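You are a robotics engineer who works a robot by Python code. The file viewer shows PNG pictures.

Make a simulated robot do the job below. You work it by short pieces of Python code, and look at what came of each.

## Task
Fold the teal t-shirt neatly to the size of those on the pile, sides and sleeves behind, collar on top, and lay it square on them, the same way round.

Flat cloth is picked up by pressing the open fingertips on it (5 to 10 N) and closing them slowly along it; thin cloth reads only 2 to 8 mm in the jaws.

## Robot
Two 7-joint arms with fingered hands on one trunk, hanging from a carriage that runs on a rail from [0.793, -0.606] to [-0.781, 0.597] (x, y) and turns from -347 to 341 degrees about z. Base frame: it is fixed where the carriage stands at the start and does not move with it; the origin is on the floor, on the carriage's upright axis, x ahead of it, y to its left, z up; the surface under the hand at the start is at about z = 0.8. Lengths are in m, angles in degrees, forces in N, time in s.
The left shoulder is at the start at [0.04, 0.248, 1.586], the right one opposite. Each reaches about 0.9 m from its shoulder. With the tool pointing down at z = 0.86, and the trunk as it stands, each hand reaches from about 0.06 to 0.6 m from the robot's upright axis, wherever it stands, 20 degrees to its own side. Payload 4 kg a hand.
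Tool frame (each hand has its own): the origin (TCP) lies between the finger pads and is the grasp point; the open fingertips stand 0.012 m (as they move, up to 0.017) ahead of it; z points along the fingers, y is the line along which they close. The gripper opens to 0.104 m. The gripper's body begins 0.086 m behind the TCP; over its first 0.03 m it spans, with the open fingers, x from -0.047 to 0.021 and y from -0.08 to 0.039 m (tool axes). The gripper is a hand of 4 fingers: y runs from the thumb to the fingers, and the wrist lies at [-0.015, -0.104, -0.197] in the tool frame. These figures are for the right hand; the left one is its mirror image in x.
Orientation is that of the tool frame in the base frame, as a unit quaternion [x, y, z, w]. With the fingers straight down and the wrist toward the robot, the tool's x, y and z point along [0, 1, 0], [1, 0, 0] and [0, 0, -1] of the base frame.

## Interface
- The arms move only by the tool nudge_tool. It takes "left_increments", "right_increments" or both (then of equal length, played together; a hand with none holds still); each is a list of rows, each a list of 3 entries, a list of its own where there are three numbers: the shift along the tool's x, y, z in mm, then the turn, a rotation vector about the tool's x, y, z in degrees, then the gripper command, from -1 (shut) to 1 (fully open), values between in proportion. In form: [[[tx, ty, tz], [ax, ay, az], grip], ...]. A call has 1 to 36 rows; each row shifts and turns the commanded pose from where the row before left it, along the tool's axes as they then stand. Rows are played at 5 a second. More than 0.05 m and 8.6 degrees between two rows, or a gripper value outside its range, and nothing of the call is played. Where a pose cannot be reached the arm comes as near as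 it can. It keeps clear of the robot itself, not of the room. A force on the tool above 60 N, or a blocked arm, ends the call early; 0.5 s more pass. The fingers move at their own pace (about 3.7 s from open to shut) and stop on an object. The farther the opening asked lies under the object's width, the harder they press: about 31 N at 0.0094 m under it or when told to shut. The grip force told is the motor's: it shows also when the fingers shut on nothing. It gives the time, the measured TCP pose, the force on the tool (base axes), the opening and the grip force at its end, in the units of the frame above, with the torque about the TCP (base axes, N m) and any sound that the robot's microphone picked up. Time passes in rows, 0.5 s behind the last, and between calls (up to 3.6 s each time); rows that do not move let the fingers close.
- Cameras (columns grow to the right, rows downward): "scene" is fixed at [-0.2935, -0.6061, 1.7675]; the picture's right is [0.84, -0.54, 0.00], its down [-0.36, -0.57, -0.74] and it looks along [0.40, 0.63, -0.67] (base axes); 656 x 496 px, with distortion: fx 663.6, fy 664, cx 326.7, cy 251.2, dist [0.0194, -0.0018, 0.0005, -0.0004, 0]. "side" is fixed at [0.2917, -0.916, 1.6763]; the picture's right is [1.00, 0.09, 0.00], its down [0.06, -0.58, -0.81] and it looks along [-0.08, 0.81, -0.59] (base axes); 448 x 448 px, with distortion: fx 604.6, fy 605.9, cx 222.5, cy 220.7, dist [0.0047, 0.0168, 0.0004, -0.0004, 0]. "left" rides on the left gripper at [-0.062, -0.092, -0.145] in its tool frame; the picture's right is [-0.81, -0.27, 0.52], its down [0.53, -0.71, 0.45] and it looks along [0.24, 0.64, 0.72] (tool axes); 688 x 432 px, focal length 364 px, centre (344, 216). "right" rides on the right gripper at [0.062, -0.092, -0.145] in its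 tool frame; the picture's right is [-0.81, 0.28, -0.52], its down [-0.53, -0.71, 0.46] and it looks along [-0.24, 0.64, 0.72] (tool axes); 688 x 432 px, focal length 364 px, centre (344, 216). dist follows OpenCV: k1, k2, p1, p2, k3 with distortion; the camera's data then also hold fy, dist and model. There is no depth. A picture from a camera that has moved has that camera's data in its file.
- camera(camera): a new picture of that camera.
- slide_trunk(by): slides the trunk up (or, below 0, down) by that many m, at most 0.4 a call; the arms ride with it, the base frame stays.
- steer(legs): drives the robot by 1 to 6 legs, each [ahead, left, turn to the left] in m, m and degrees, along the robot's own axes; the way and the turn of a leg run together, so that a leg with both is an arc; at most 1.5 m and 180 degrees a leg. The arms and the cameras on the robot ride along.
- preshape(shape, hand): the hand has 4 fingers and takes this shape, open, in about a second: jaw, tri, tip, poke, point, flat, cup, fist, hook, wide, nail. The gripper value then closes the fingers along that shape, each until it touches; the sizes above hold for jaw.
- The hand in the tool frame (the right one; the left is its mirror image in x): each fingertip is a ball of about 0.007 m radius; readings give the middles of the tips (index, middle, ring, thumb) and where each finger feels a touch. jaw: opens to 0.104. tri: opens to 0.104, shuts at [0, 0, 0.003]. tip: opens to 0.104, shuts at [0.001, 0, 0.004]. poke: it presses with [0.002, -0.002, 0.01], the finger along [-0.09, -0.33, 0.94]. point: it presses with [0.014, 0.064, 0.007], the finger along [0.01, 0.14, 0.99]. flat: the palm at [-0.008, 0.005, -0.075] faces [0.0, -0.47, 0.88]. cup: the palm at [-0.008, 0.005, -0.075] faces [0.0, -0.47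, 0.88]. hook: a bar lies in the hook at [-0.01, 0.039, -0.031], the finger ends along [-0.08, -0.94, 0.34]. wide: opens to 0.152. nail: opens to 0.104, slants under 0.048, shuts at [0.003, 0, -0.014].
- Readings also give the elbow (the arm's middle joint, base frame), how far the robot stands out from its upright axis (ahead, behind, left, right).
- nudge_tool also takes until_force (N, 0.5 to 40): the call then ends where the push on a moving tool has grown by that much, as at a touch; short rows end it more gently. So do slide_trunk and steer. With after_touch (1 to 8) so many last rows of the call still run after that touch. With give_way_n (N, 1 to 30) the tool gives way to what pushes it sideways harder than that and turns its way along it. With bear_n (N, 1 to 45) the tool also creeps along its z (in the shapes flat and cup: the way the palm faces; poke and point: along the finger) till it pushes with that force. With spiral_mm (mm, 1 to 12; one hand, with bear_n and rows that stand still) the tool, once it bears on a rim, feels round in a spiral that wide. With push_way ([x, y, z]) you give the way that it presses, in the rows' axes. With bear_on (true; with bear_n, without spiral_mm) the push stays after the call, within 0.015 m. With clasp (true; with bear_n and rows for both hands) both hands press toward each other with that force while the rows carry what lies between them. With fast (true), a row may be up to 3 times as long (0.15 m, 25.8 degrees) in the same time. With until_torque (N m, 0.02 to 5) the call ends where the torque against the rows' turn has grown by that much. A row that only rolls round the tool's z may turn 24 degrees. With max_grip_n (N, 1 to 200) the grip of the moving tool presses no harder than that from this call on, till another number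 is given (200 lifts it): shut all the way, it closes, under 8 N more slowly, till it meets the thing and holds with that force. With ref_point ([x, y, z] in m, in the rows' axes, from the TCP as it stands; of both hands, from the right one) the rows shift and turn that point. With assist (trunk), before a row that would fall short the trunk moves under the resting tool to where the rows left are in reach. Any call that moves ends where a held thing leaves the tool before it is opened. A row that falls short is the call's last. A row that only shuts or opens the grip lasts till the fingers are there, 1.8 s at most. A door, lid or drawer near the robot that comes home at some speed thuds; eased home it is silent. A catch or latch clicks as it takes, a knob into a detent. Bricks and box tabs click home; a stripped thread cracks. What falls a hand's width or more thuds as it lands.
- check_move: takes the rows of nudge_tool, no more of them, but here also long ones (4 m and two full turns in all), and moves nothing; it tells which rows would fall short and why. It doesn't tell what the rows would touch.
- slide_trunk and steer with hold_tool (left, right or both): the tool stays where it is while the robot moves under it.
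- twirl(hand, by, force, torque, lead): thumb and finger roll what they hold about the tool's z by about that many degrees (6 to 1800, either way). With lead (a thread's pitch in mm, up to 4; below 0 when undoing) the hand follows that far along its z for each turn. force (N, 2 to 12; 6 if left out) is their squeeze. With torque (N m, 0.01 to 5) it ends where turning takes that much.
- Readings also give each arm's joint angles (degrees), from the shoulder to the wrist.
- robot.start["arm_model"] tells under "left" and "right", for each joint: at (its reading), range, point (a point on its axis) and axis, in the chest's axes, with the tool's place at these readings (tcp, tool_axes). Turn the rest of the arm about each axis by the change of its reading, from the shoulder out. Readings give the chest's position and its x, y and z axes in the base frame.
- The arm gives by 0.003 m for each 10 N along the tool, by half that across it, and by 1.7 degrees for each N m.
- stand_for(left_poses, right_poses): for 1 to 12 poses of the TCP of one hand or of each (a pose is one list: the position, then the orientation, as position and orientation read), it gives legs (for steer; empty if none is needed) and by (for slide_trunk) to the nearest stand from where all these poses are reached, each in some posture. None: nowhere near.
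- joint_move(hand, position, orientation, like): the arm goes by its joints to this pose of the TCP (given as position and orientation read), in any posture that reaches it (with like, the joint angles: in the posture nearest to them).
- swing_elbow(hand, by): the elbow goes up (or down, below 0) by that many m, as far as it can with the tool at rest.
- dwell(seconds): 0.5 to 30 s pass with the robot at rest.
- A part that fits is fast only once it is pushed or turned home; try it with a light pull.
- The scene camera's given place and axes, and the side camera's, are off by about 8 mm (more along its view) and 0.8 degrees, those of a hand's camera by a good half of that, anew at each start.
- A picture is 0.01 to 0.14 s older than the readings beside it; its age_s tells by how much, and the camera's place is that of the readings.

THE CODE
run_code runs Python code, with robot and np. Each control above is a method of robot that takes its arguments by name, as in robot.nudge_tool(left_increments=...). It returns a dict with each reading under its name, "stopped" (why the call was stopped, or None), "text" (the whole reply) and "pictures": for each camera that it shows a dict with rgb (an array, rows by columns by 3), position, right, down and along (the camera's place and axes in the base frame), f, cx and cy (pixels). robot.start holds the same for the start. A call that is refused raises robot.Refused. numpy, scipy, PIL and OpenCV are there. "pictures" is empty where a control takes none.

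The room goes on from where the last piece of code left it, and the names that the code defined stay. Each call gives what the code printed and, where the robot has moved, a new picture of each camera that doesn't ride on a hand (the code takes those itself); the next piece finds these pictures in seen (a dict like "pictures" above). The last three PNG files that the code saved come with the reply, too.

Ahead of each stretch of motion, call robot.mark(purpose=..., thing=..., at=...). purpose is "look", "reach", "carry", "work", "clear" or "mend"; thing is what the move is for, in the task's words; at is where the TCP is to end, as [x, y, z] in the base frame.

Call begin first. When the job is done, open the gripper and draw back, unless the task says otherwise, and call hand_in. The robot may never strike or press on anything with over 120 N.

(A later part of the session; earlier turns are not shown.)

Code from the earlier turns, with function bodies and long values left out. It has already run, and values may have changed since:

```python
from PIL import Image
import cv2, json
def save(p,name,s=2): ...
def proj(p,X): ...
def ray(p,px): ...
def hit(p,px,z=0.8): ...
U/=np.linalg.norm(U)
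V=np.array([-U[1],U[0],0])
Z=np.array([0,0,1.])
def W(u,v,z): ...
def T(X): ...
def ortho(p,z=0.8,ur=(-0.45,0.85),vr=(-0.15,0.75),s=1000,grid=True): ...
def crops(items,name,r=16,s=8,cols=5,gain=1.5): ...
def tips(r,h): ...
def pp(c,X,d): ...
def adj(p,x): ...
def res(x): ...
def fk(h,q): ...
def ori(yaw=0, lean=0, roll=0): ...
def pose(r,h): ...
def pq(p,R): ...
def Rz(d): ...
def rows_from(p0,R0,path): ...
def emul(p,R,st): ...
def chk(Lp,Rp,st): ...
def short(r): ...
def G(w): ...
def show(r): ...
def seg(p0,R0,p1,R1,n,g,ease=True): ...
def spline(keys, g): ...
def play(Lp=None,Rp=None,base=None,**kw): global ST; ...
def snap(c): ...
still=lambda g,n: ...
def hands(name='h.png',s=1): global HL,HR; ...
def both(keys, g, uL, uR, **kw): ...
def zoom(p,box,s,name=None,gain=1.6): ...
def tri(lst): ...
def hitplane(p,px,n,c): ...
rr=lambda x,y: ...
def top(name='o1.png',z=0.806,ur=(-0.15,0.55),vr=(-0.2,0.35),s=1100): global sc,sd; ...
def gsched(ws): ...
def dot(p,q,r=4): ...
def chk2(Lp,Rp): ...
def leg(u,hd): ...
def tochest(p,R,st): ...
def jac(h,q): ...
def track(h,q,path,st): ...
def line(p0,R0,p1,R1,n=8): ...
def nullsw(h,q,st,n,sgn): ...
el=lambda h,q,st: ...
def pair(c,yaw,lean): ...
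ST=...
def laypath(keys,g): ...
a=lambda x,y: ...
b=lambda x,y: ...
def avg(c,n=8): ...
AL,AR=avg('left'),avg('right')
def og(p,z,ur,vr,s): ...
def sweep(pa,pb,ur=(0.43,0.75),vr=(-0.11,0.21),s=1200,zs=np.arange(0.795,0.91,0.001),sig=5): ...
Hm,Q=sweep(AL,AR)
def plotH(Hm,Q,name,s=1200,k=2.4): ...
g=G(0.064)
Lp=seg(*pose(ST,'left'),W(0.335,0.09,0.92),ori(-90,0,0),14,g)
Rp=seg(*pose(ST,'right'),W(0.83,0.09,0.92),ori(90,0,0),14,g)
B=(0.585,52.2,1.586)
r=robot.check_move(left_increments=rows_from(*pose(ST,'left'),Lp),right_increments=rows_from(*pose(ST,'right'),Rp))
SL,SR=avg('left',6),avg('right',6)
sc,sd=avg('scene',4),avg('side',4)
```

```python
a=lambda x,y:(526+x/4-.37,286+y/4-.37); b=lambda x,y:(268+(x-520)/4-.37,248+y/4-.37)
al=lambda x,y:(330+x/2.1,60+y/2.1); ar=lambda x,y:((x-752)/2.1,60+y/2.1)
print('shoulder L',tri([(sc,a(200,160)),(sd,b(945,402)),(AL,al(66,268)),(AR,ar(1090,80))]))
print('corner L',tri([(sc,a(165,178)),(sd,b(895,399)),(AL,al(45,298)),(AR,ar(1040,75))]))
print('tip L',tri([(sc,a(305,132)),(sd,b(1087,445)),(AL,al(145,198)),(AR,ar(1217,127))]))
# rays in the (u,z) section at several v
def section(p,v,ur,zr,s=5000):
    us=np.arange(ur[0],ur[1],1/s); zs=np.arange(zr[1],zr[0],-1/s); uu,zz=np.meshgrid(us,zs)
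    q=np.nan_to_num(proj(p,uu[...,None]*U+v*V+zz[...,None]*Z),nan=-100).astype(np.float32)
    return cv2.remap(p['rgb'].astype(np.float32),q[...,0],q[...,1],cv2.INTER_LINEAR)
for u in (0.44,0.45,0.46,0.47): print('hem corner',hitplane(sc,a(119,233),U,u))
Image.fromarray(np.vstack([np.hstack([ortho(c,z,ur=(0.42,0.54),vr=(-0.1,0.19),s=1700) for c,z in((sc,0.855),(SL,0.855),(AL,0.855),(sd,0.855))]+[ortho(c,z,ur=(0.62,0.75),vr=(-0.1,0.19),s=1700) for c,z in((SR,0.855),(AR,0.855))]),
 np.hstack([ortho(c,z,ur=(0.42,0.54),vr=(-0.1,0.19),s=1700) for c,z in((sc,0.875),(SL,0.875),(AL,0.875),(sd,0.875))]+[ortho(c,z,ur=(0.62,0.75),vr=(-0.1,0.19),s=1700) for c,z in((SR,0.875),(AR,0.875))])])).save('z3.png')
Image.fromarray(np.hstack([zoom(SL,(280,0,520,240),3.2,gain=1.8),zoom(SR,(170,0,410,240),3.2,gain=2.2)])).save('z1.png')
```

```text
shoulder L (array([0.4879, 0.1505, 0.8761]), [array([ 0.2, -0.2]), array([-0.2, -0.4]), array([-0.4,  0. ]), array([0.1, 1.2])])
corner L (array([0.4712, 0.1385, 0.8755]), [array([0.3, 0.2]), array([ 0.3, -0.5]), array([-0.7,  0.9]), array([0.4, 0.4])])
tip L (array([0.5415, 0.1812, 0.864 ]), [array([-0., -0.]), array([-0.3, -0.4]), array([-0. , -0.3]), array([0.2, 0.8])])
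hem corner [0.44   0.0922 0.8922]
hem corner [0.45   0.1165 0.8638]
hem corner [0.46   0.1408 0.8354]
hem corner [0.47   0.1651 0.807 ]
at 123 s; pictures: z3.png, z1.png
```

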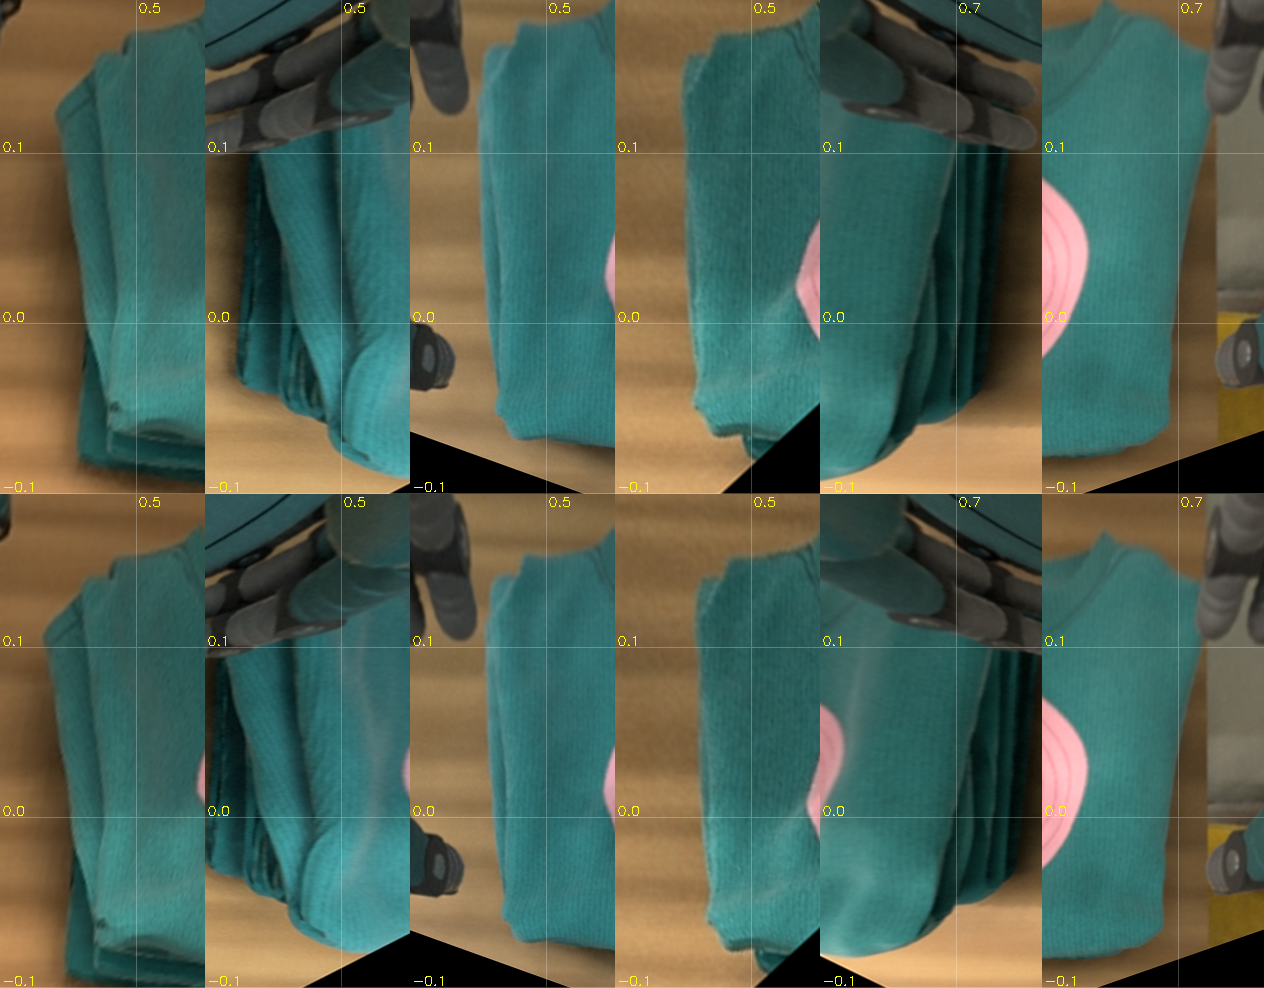

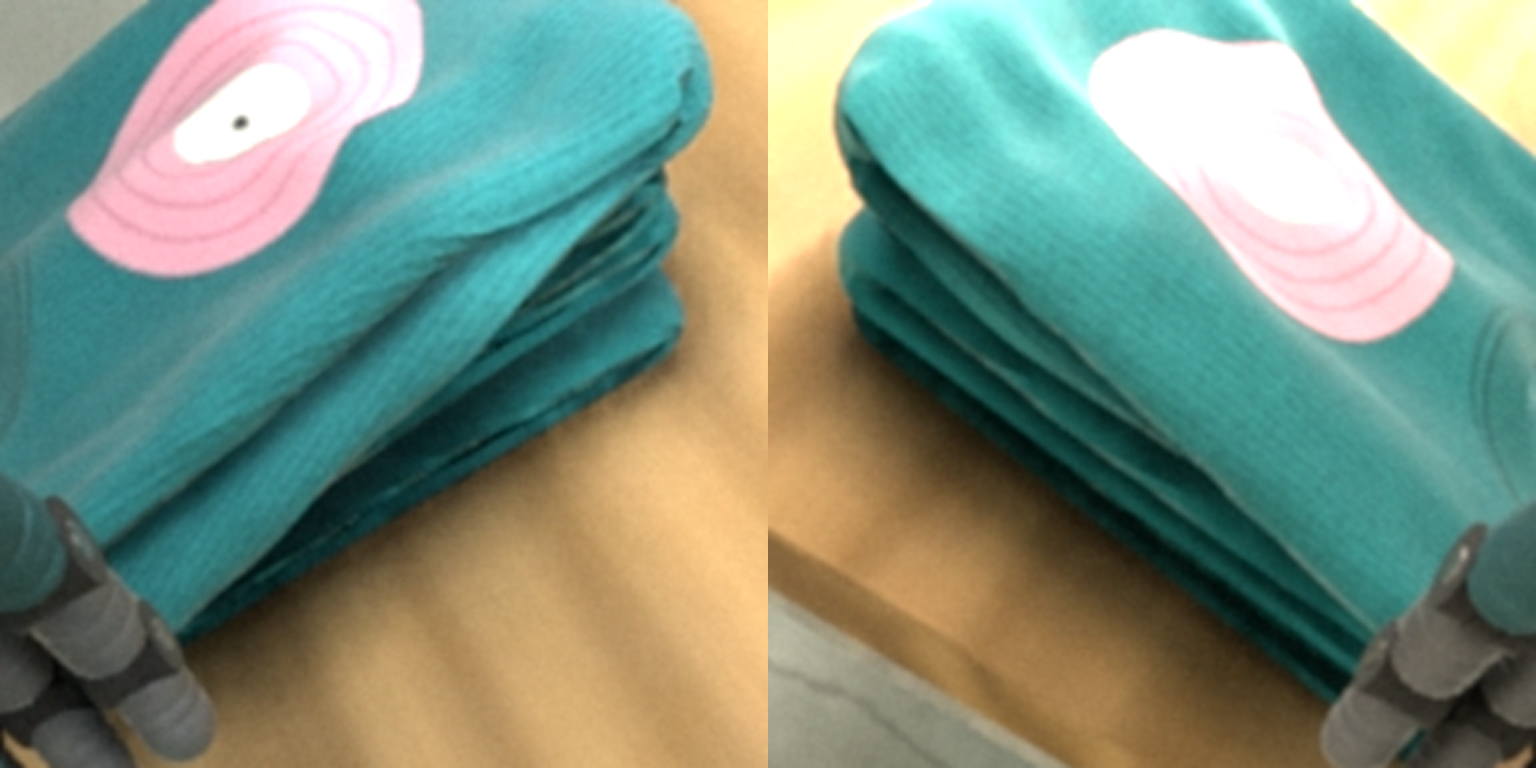

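```python
ST=robot.preshape(shape='flat',hand='left'); ST=robot.preshape(shape='flat',hand='right'); show(ST)
print(ST['left_fingertips'],ST['right_fingertips'])
for h in('left','right'): print(h,[T(t).round(3) for t in tips(ST,h)])
hands(); sc,sd=snap('scene'),snap('side')
Image.fromarray(np.hstack([zoom(sc,(426,246,656,486),3),zoom(sd,(208,208,448,448),3)])).save('z2.png')
```

```text
t 125.1 stopped None robot [0.4645, -0.3529, 52.2] chest [0.4649, -0.3547, 1.5858]
left uvz [0.3342 0.0893 0.9214] tz [-0.  0. -1.] ty [ 1.    0.01 -0.  ] F [-0.2 -0.  -0.4] open 0.0 grip 0.0 elbow [0.06 0.06 1.42] [4.7, 65.1, -86.7, 99.9, -70.9, 6.7, 74.8]
right uvz [0.8295 0.0908 0.9209] tz [ 0.  0. -1.] ty [-1.  0. -0.] F [-0.1  1.7  0.3] open 0.0961 grip 0.1 elbow [1.11 0.08 1.42] [16.9, 64.0, -100.8, 99.8, -58.9, 3.6, 66.7]
[[-0.0117, 0.0955, -0.0248], [0.0095, 0.1056, -0.0187], [0.0332, 0.0983, -0.0241], [-0.0404, 0.0565, -0.0471]] [[0.0119, 0.0956, -0.0222], [-0.0106, 0.1009, -0.0139], [-0.0314, 0.0918, -0.0167], [0.0467, 0.0548, -0.046]]
left [array([0.43 , 0.078, 0.946]), array([0.44, 0.1 , 0.94]), array([0.432, 0.123, 0.945]), array([0.391, 0.049, 0.968])]
right [array([0.734, 0.079, 0.943]), array([0.729, 0.101, 0.935]), array([0.738, 0.122, 0.937]), array([0.775, 0.044, 0.967])]
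at 125 s; pictures: scene, side, h.png, z2.png
```

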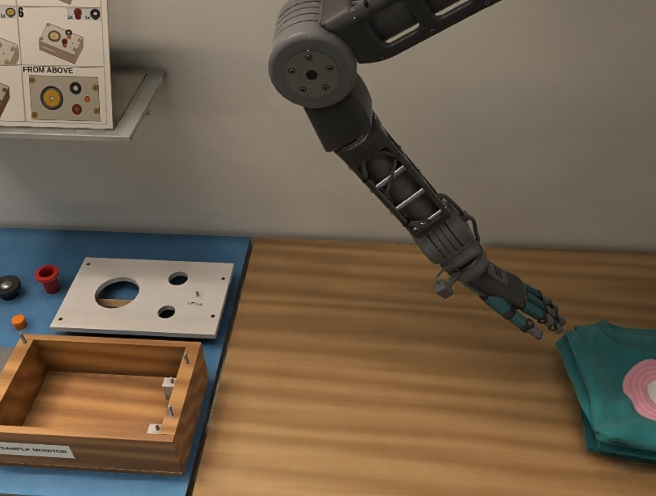

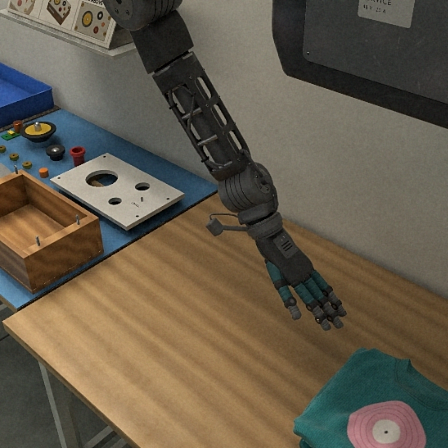

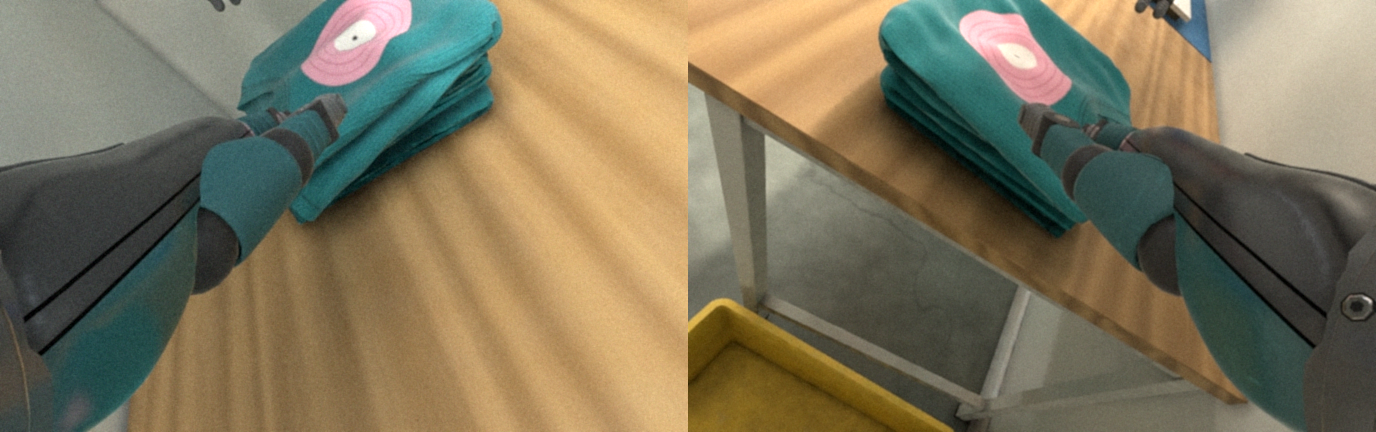

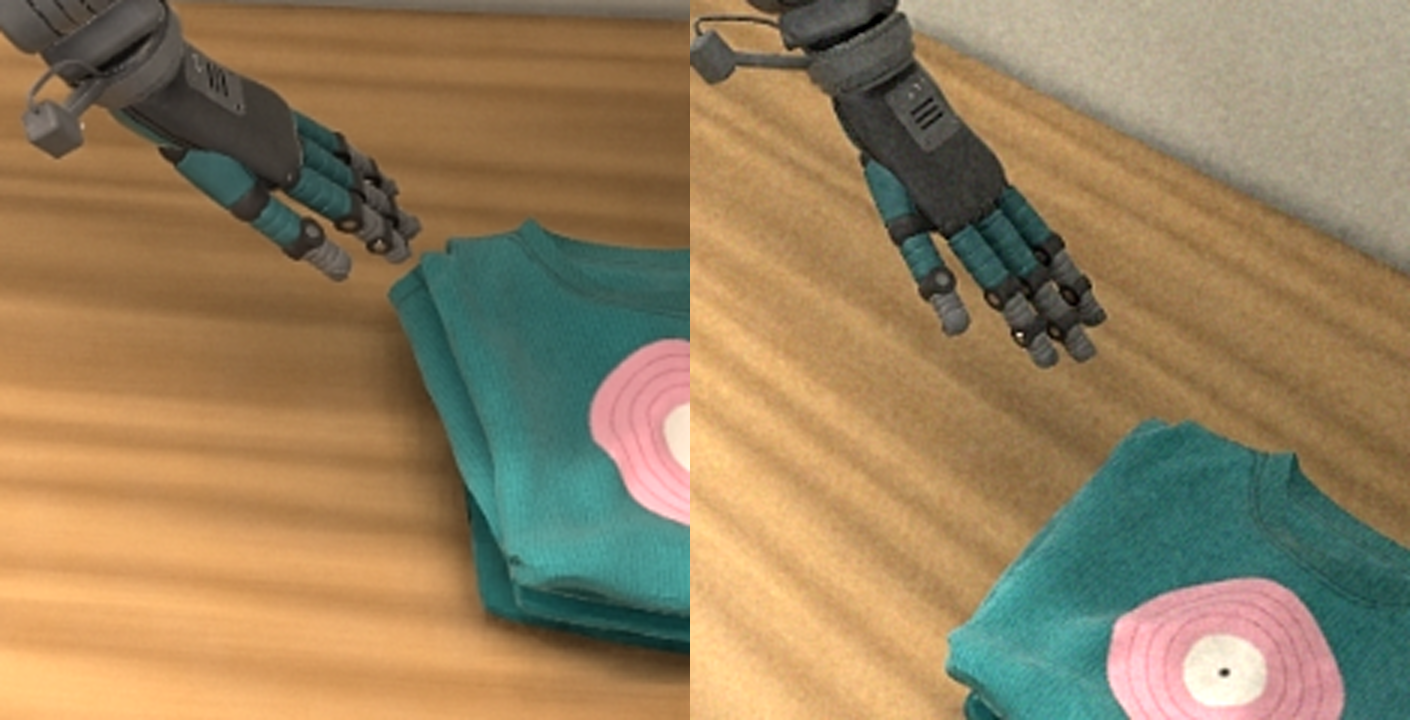

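```python
FL,FR=avg('left',5),avg('right',5)
Image.fromarray(np.hstack([zoom(FL,(230,80,430,240),3.8,gain=1.8),zoom(FR,(260,110,460,270),3.8,gain=2.2)])).save('z1.png')
print('hem corner',tri([(sc,(555.4,344)),(FL,(312,221))]),tri([(sc,(555.4,344)),(FL,(301,222))]))
print('R corner',tri([(AL,al(555,72)),(FR,(1086-688,221))]),tri([(AL,al(555,72)),(AR,ar(1487,330))]))
print('R nose v=.1',[hitplane(FR,(1040-688,190),Z,z) for z in(0.86,0.865,0.87)])
```

```text
hem corner (array([0.4573, 0.1344, 0.841 ]), [array([-0.3,  0.6]), array([-1.2, -0.3])]) (array([0.4606, 0.1414, 0.8395]), [array([ 0.8, -1.8]), array([3.9, 0.8])])
R corner (array([0.7203, 0.1283, 0.8677]), [array([-9.2, -9.7]), array([-15.2,  -0.4])]) (array([0.7054, 0.1018, 0.8931]), [array([ -3.8, -11.5]), array([-6.5,  8.3])])
R nose v=.1 [array([0.703 , 0.0964, 0.86  ]), array([0.7082, 0.0947, 0.865 ]), array([0.7133, 0.0931, 0.87  ])]
at 125 s; pictures: z1.png
```

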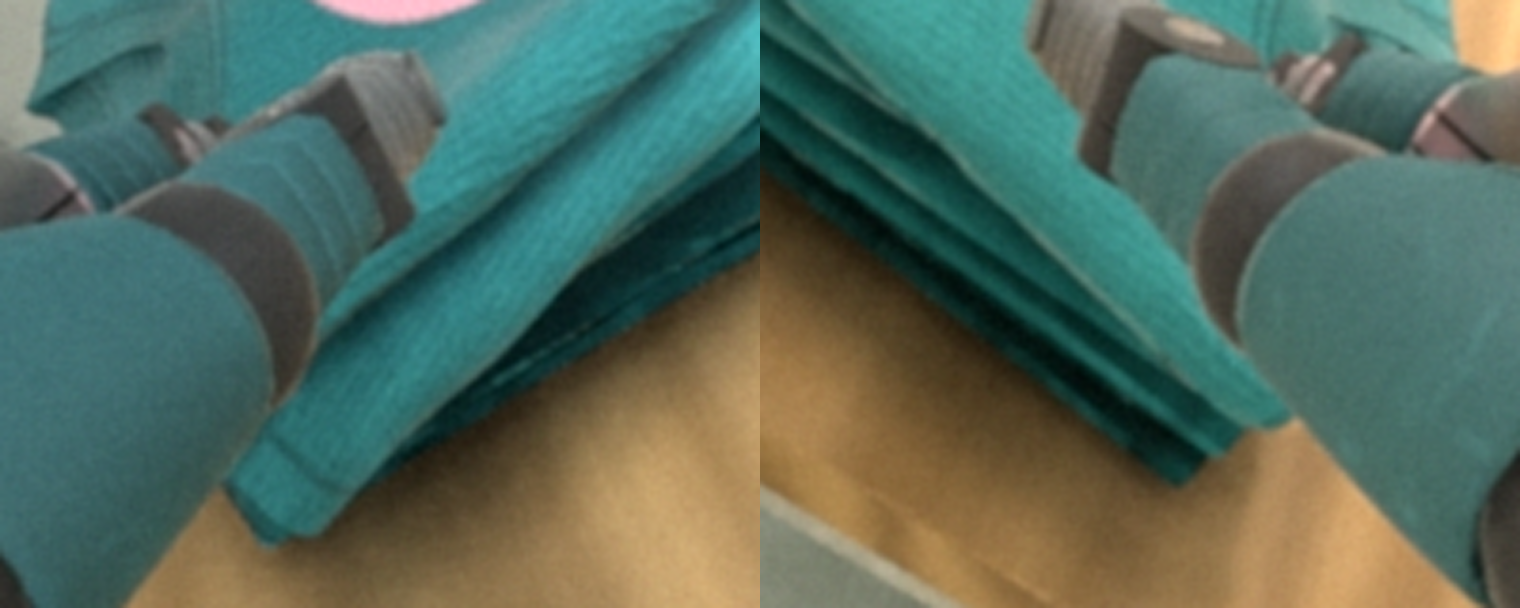

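```python
M={'left':np.array([0.0095,0.1056,-0.0187]),'right':np.array([-0.0095,0.1056,-0.0187])}
def fp(h,u,v,z,lean=-16,dyaw=0):
    R=ori((-90 if h=='left' else 90)+dyaw,lean,0); return W(u,v,z)-R@M[h],R
def mid(h): p,R=pose(ST,h); return T(p+R@M[h])
def fpath(h,keys): return spline([(0,*pose(ST,h))]+[(k[0],*fp(h,*k[1:])) for k in keys],1)
Lp=fpath('left',[(7,0.438,0.105,0.875),(10,0.458,0.105,0.867),(13,0.476,0.105,0.868),(16,0.491,0.105,0.870)])
Rp=fpath('right',[(7,0.740,0.112,0.858),(10,0.716,0.112,0.854),(13,0.700,0.112,0.862),(16,0.686,0.112,0.873)])
for h,pa in(('left',Lp),('right',Rp)):
    o=track(h,ST[h+'_joint angles'],[(p,R) for p,R,_ in pa],B); print(h,o[-1])
r=robot.check_move(left_increments=rows_from(*pose(ST,'left'),Lp),right_increments=rows_from(*pose(ST,'right'),Rp)); print(short(r))
def look():
    global sc,sd
    hands(); sc,sd=snap('scene'),snap('side')
    Image.fromarray(np.hstack([zoom(sc,(486,276,656,486),4),zoom(sd,(248,238,448,448),4)])).save('z2.png')
    print('mid tips',mid('left'),mid('right'))
if 'every row' in r['text']:
    play(Lp,Rp); print(ST['left_fingertips'],ST['right_fingertips']); look()
```

```text
left (array([-10.9172,  36.733 , -55.9679,  60.978 , -46.3216,  39.1463,  30.7602]), array([0.1631, 0.0077, 1.3124]))
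right (array([ -6.69  ,  38.8688, -62.5535,  61.1943, -40.4817,  38.318 ,  29.2204]), array([1.0158, 0.0195, 1.3164]))
every row is in reach
t 128.8 stopped None robot [0.4645, -0.3529, 52.2] chest [0.4649, -0.3547, 1.5865]
left uvz [0.3947 0.0954 0.8229] tz [ 0.28 -0.   -0.96] ty [0.96 0.   0.28] F [-1.2 -0.2  0.1] open 0.0 grip 0.0 elbow [0.16 0.01 1.31] [-10.2, 36.8, -57.2, 60.6, -45.3, 39.2, 30.5]
right uvz [0.7826 0.1018 0.8252] tz [-0.27  0.   -0.96] ty [-0.96 -0.    0.27] F [0.2 1.8 0.2] open 0.0961 grip 0.1 elbow [1.02 0.03 1.32] [-5.3, 39.3, -65.5, 60.9, -37.2, 37.6, 27.5]
{"left joints allow a turn about the tool's z of": [200.0, -110.0], "right joints allow a turn about the tool's z of": [110.0, -200.0]}
[[-0.0117, 0.0955, -0.0248], [0.0107, 0.1067, -0.0206], [0.0332, 0.0983, -0.0241], [-0.0404, 0.0565, -0.0471]] [[0.0113, 0.0953, -0.0258], [-0.0096, 0.1063, -0.0185], [-0.0316, 0.0953, -0.0204], [0.0408, 0.056, -0.0468]]
mid tips [0.4909 0.1051 0.8702] [0.6861 0.111  0.8721]
at 129 s; pictures: scene, side, h.png, z2.png
```

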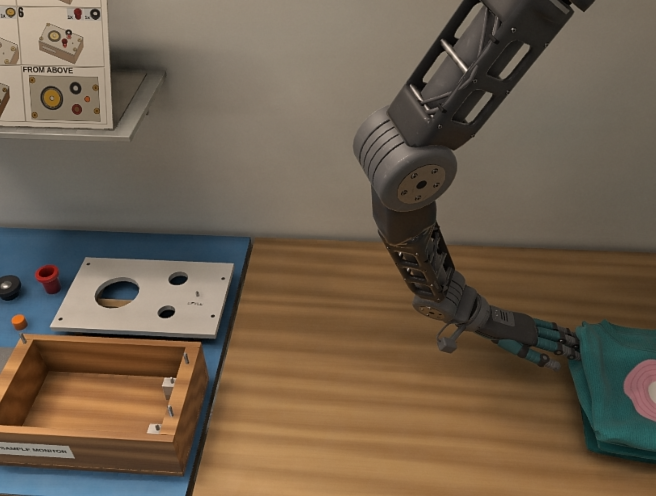

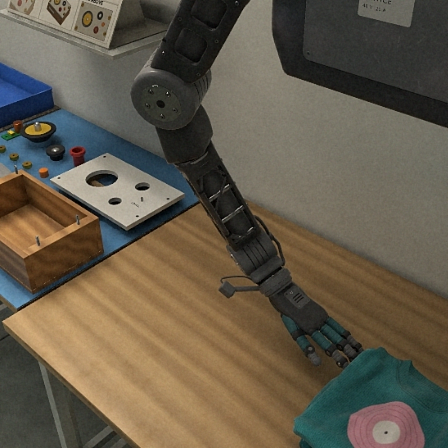

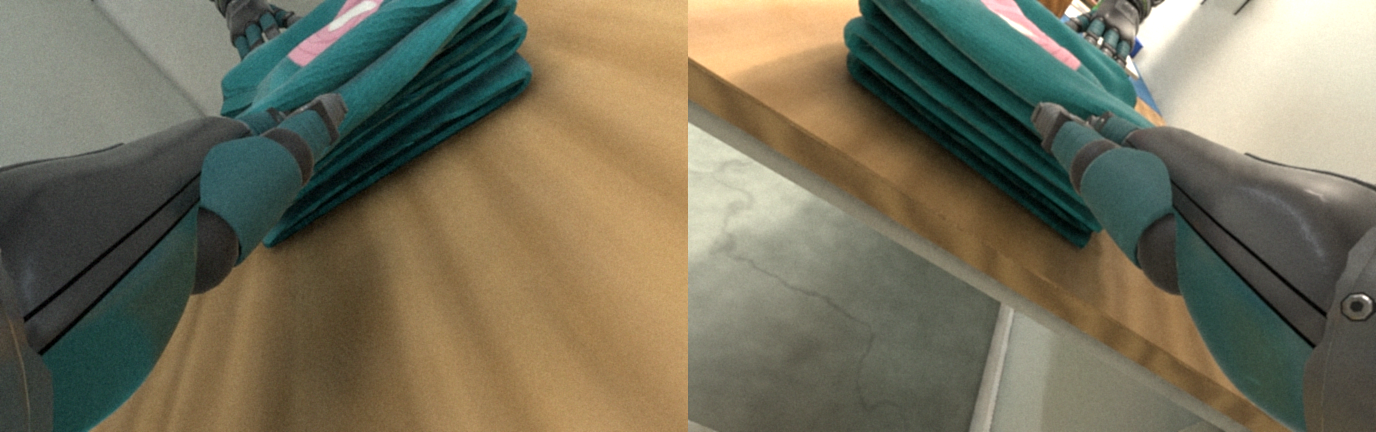

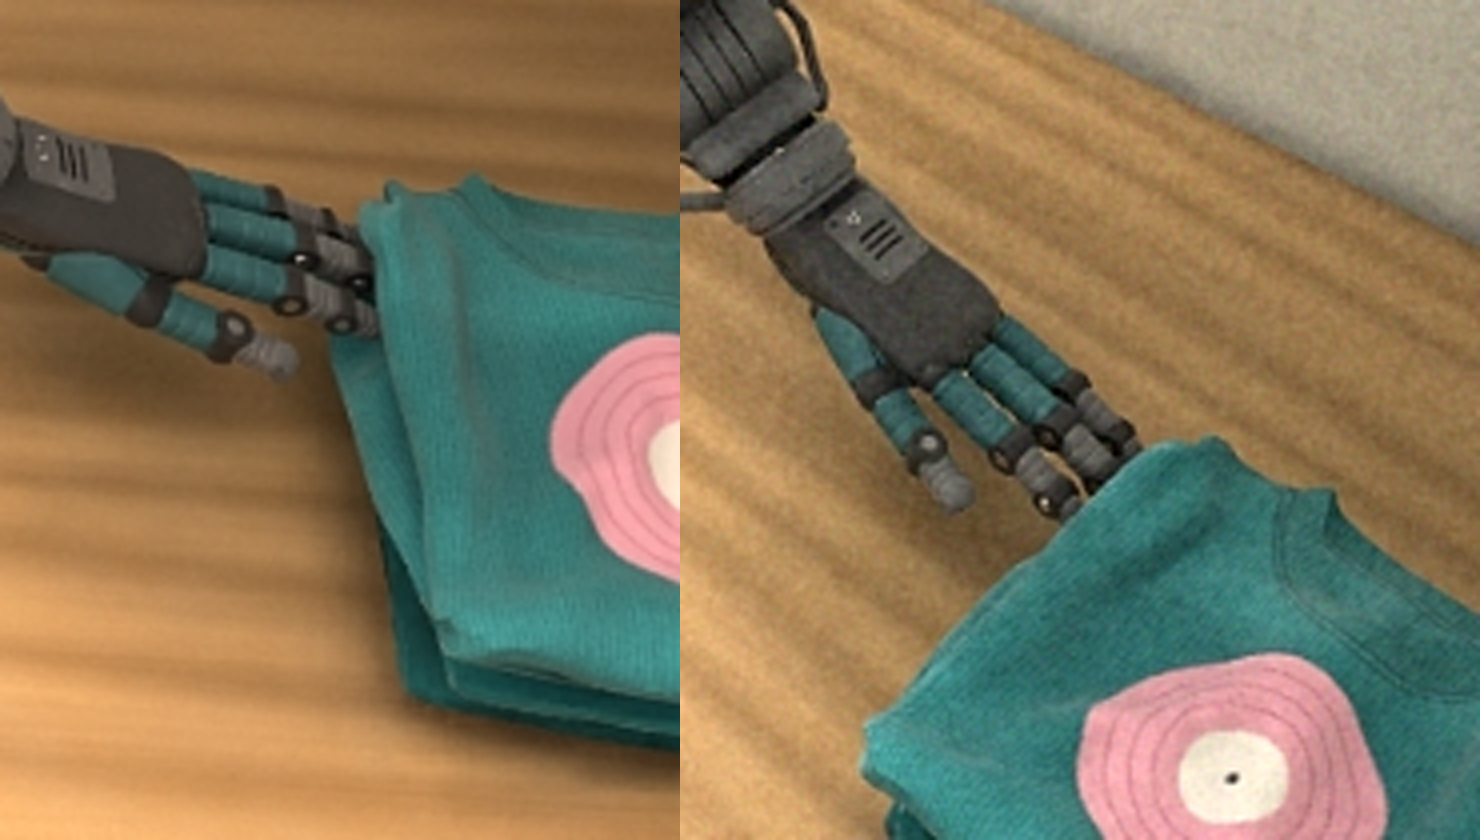

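```python
Lp=fpath('left',[(7,0.515,0.105,0.870)]); Rp=fpath('right',[(7,0.660,0.112,0.875)])
play(Lp,Rp); print(ST['left_fingertips'],ST['right_fingertips']); look()
```

```text
t 130.8 stopped None robot [0.4645, -0.3529, 52.2] chest [0.4649, -0.3547, 1.5865]
left uvz [0.418  0.0954 0.8239] tz [ 0.28  0.   -0.96] ty [ 0.96 -0.    0.28] F [-2.   0.2  2.2] open 0.0 grip 0.1 elbow [0.17 0.01 1.31] [-10.2, 35.6, -58.2, 62.1, -46.1, 36.5, 31.3]
right uvz [0.7559 0.1026 0.8282] tz [-0.28 -0.   -0.96] ty [-0.96 -0.    0.28] F [0.3 1.9 0.4] open 0.0961 grip 0.0 elbow [1.01 0.03 1.31] [-4.8, 38.4, -67.0, 63.4, -38.3, 34.3, 29.6]
{"left joints allow a turn about the tool's z of": [200.0, -110.0], "right joints allow a turn about the tool's z of": [110.0, -200.0]}
[[-0.0117, 0.0955, -0.0248], [0.0104, 0.1061, -0.0192], [0.0325, 0.0969, -0.024], [-0.0404, 0.0565, -0.0471]] [[0.0113, 0.0953, -0.0258], [-0.0096, 0.1063, -0.0185], [-0.0316, 0.0953, -0.0204], [0.0408, 0.056, -0.0468]]
mid tips [0.5141 0.1046 0.8715] [0.6596 0.1118 0.8754]
at 131 s; pictures: scene, side, h.png, z2.png
```

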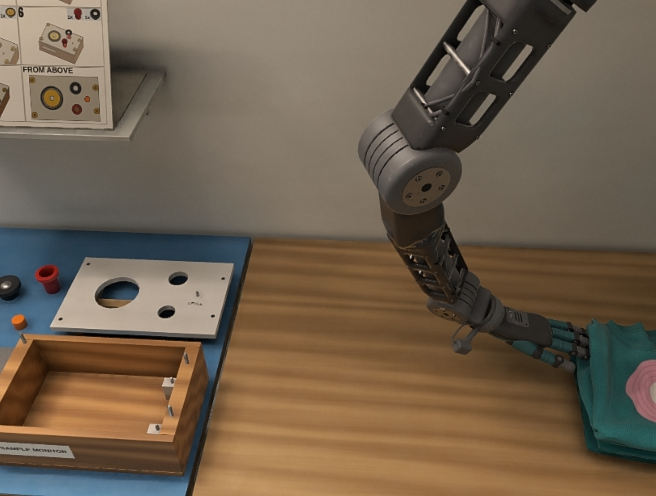

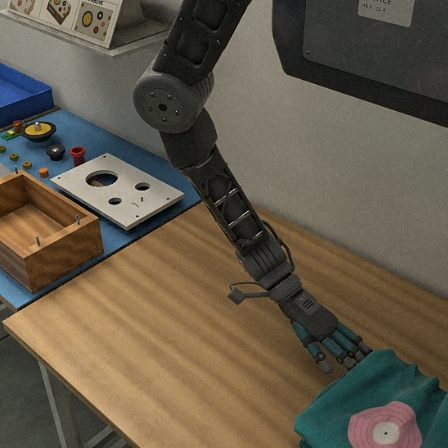

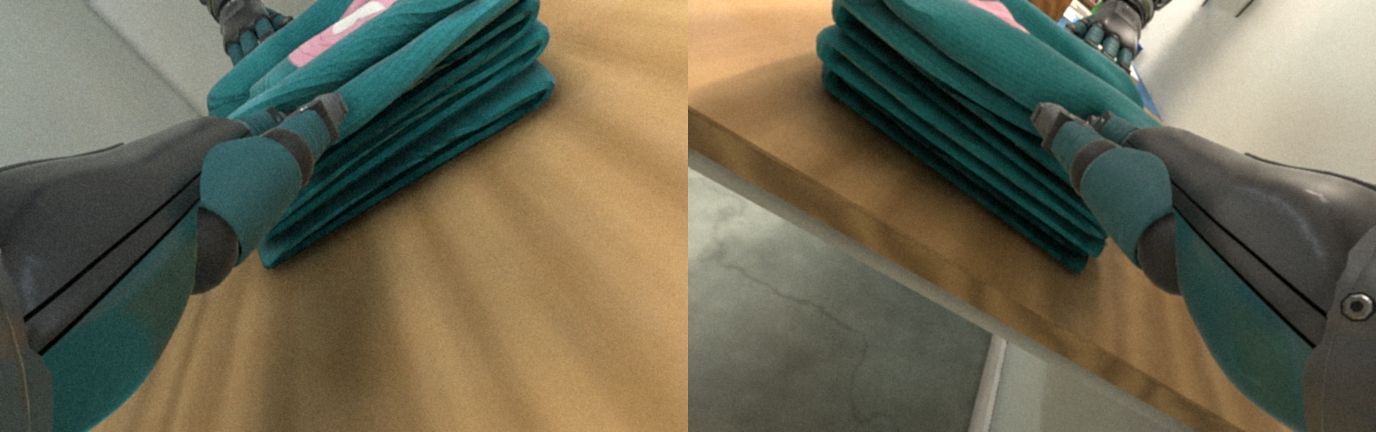

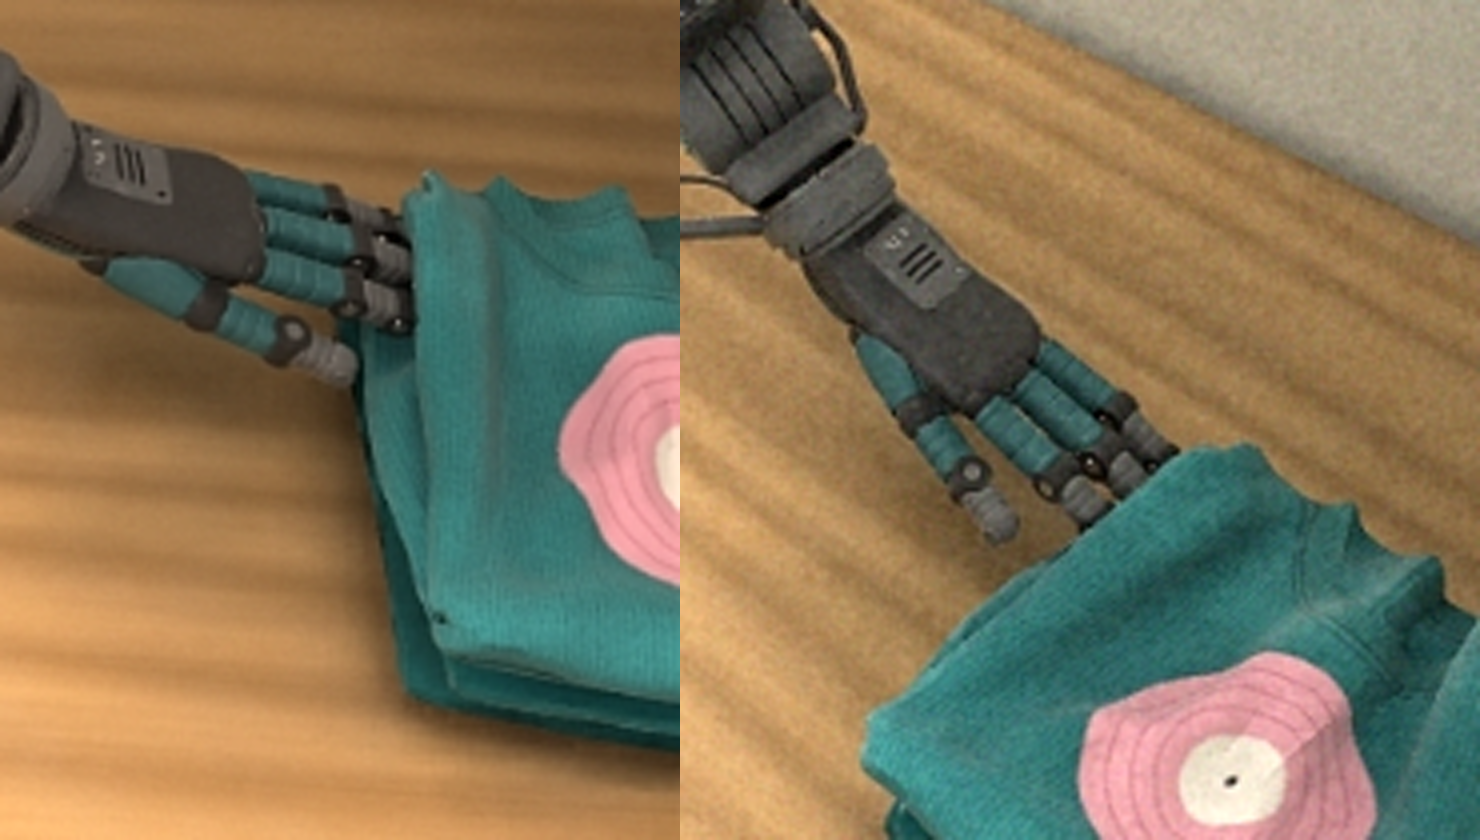

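```python
Lp=fpath('left',[(2,0.513,0.108,0.877),(9,0.503,0.19,0.879),(12,0.485,0.215,0.895),(17,0.43,0.17,0.94,-6)])
Rp=fpath('right',[(2,0.661,0.115,0.877),(9,0.670,0.195,0.879),(12,0.685,0.22,0.895),(17,0.74,0.17,0.94,-6)])
for h,pa in(('left',Lp),('right',Rp)):
    o=track(h,ST[h+'_joint angles'],[(p,R) for p,R,_ in pa],B); print(h,max(e[1] for q,e in o),o[-1])
r=robot.check_move(left_increments=rows_from(*pose(ST,'left'),Lp),right_increments=rows_from(*pose(ST,'right'),Rp)); print(short(r))
if 'every row' in r['text']:
    play(Lp,Rp); look()
    Image.fromarray(np.hstack([ortho(c,0.875,ur=(0.43,0.75),vr=(-0.11,0.21),s=1200) for c in (sc,sd,HL,HR)])).save('z3.png')
```

```text
left 0.06762888528415155 (array([ -1.4803,  59.8386, -67.6016,  88.9551, -55.6359,  25.049 ,  57.4488]), array([0.0708, 0.0505, 1.3981]))
right 0.08335730752187678 (array([  6.8867,  60.603 , -78.1252,  88.7351, -48.2501,  22.8355,  53.2673]), array([1.1017, 0.0647, 1.4026]))
every row is in reach
t 134.9 stopped None robot [0.4645, -0.3529, 52.2] chest [0.465, -0.3548, 1.5865]
left uvz [0.3287 0.16   0.91  ] tz [ 0.1 -0.  -1. ] ty [ 1.  -0.   0.1] F [-0.3 -0.2 -0.5] open 0.0 grip 0.0 elbow [0.07 0.05 1.4 ] [-0.3, 59.8, -69.2, 89.1, -56.0, 24.4, 58.3]
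right uvz [0.8435 0.1604 0.9103] tz [-0.11 -0.   -0.99] ty [-0.99 -0.    0.11] F [-0.2  1.4  0.3] open 0.0961 grip 0.1 elbow [1.1  0.07 1.4 ] [6.4, 60.6, -77.6, 88.4, -47.4, 23.3, 52.2]
{"left joints allow a turn about the tool's z of": [210.0, -130.0], "right joints allow a turn about the tool's z of": [120.0, -210.0]}
mid tips [0.4319 0.1694 0.9391] [0.7406 0.1695 0.9405]
at 135 s; pictures: scene, side, h.png, z2.png, z3.png
```

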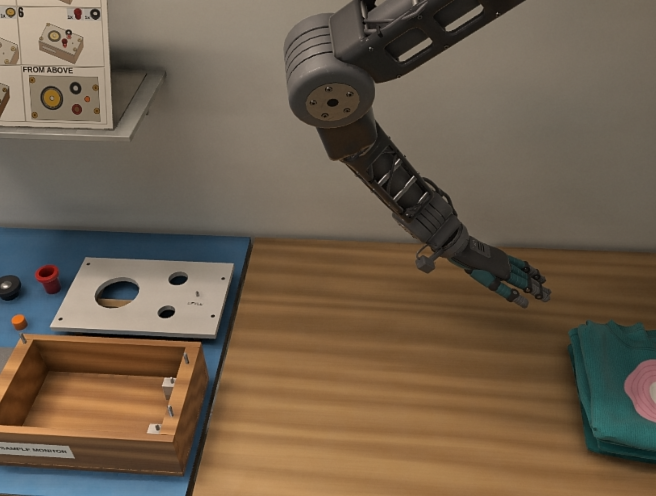

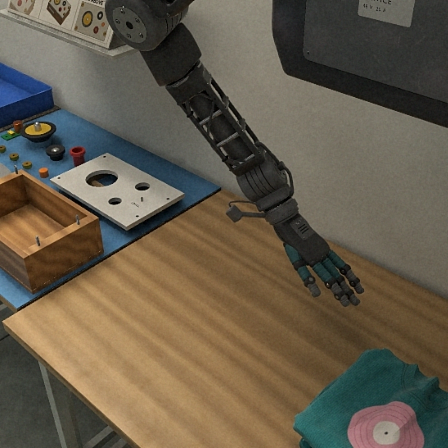

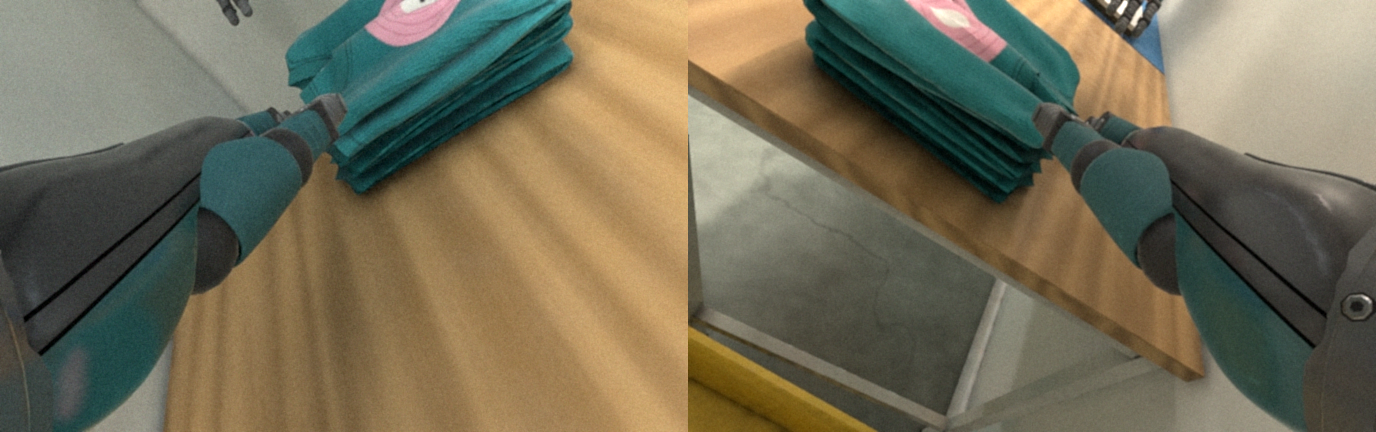

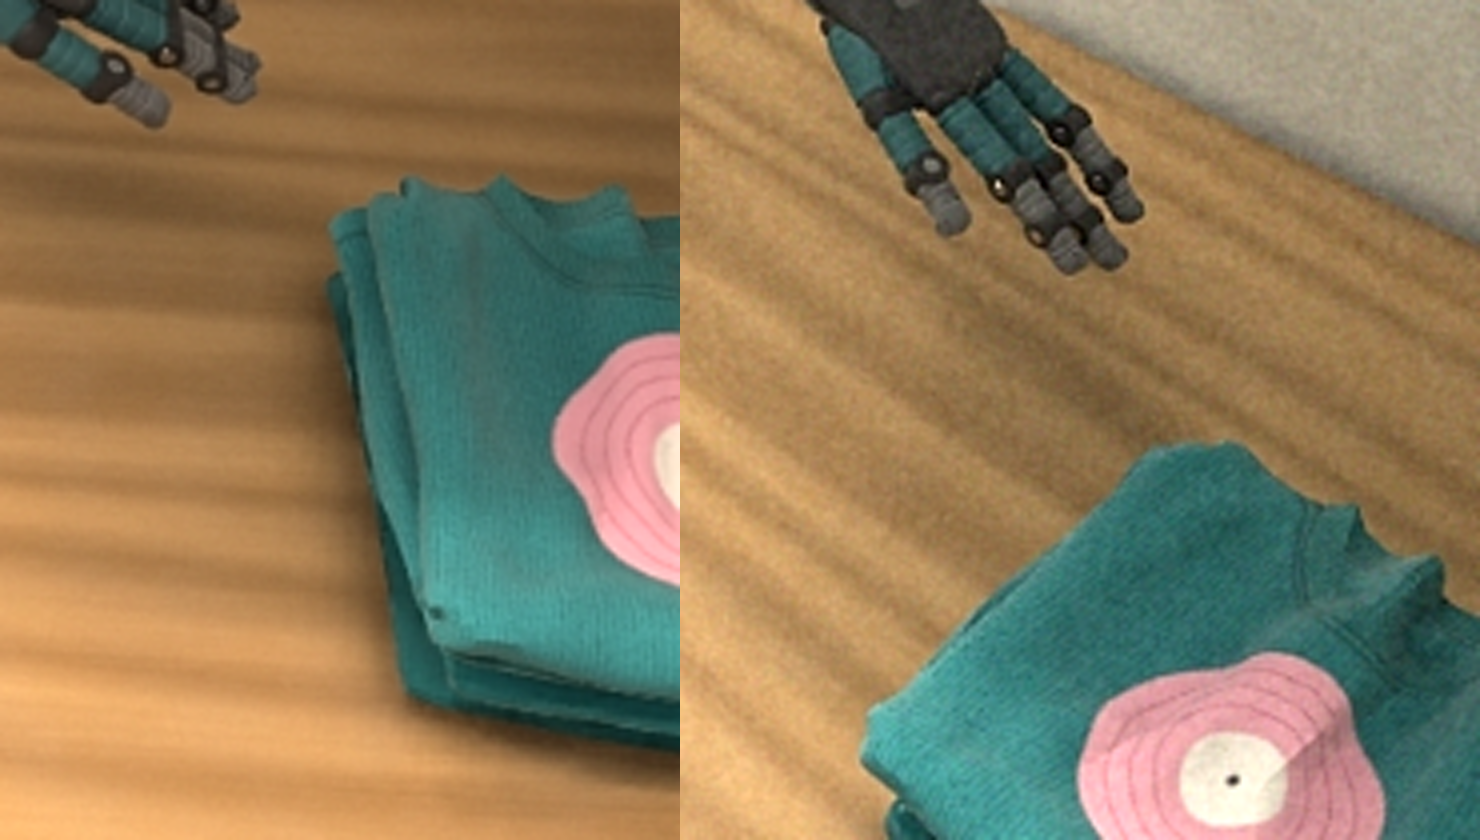

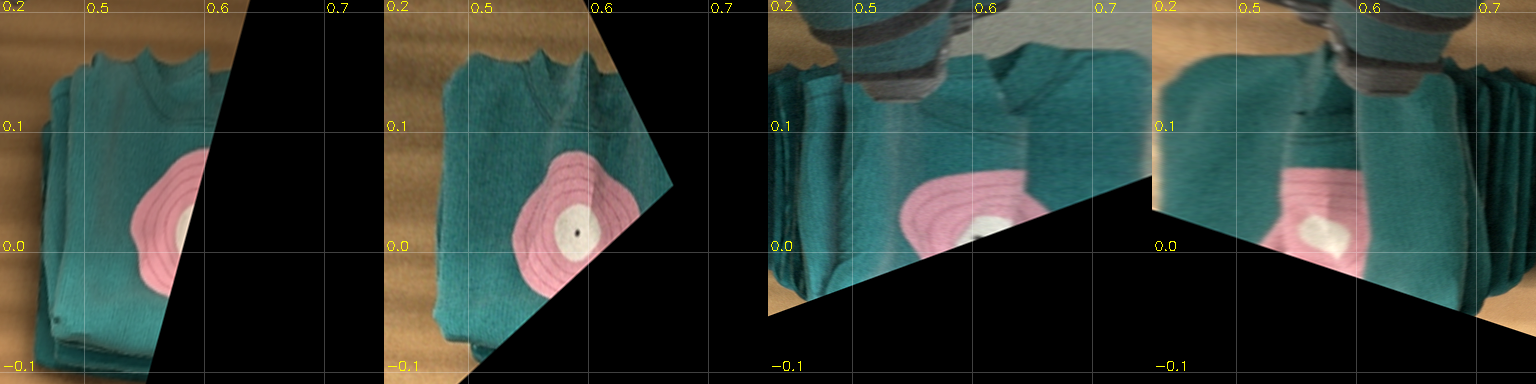

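```python
sc,sd=avg('scene',5),avg('side',5); FL,FR=avg('left',5),avg('right',5)
a=lambda x,y:(486+x/4-.37,276+y/4-.37); b=lambda x,y:(248+(x-680)/4-.37,238+y/4-.37)
print('ruck',tri([(sc,a(620,185)),(sd,b(1437,555))]))
print('tip L',tri([(sc,a(500,175)),(sd,b(1355,506))]))
print('shoulder L',tri([(sc,a(410,178)),(sd,b(1228,442))]))
print('corner L',tri([(sc,a(378,196)),(sd,b(1185,443))]))
print('hem L',[hitplane(sc,a(329,228),V,v) for v in(0.135,0.145)],hitplane(FL,(337,163),V,0.14))
Image.fromarray(np.hstack([zoom(FL,(270,0,590,200),2.5,gain=1.8),zoom(FR,(100,0,420,200),2.5,gain=2.0)])).save('z1.png')
Image.fromarray(np.hstack([zoom(sc,(556,306,656,466),6),zoom(sd,(288,288,448,448),6)])).save('z2.png')
```

```text
ruck (array([0.5989, 0.1634, 0.88  ]), [array([0., 0.]), array([ 0., -0.])])
tip L (array([0.5566, 0.1801, 0.8633]), [array([0. , 0.4]), array([ 0.2, -0.4])])
shoulder L (array([0.5063, 0.1529, 0.8878]), [array([0. , 0.4]), array([ 0.2, -0.3])])
corner L (array([0.4917, 0.1434, 0.8848]), [array([0. , 0.7]), array([ 0.3, -0.6])])
hem L [array([0.4721, 0.135 , 0.8737]), array([0.4764, 0.145 , 0.8624])] [0.4107 0.14   0.9118]
at 135 s; pictures: z1.png, z2.png
```

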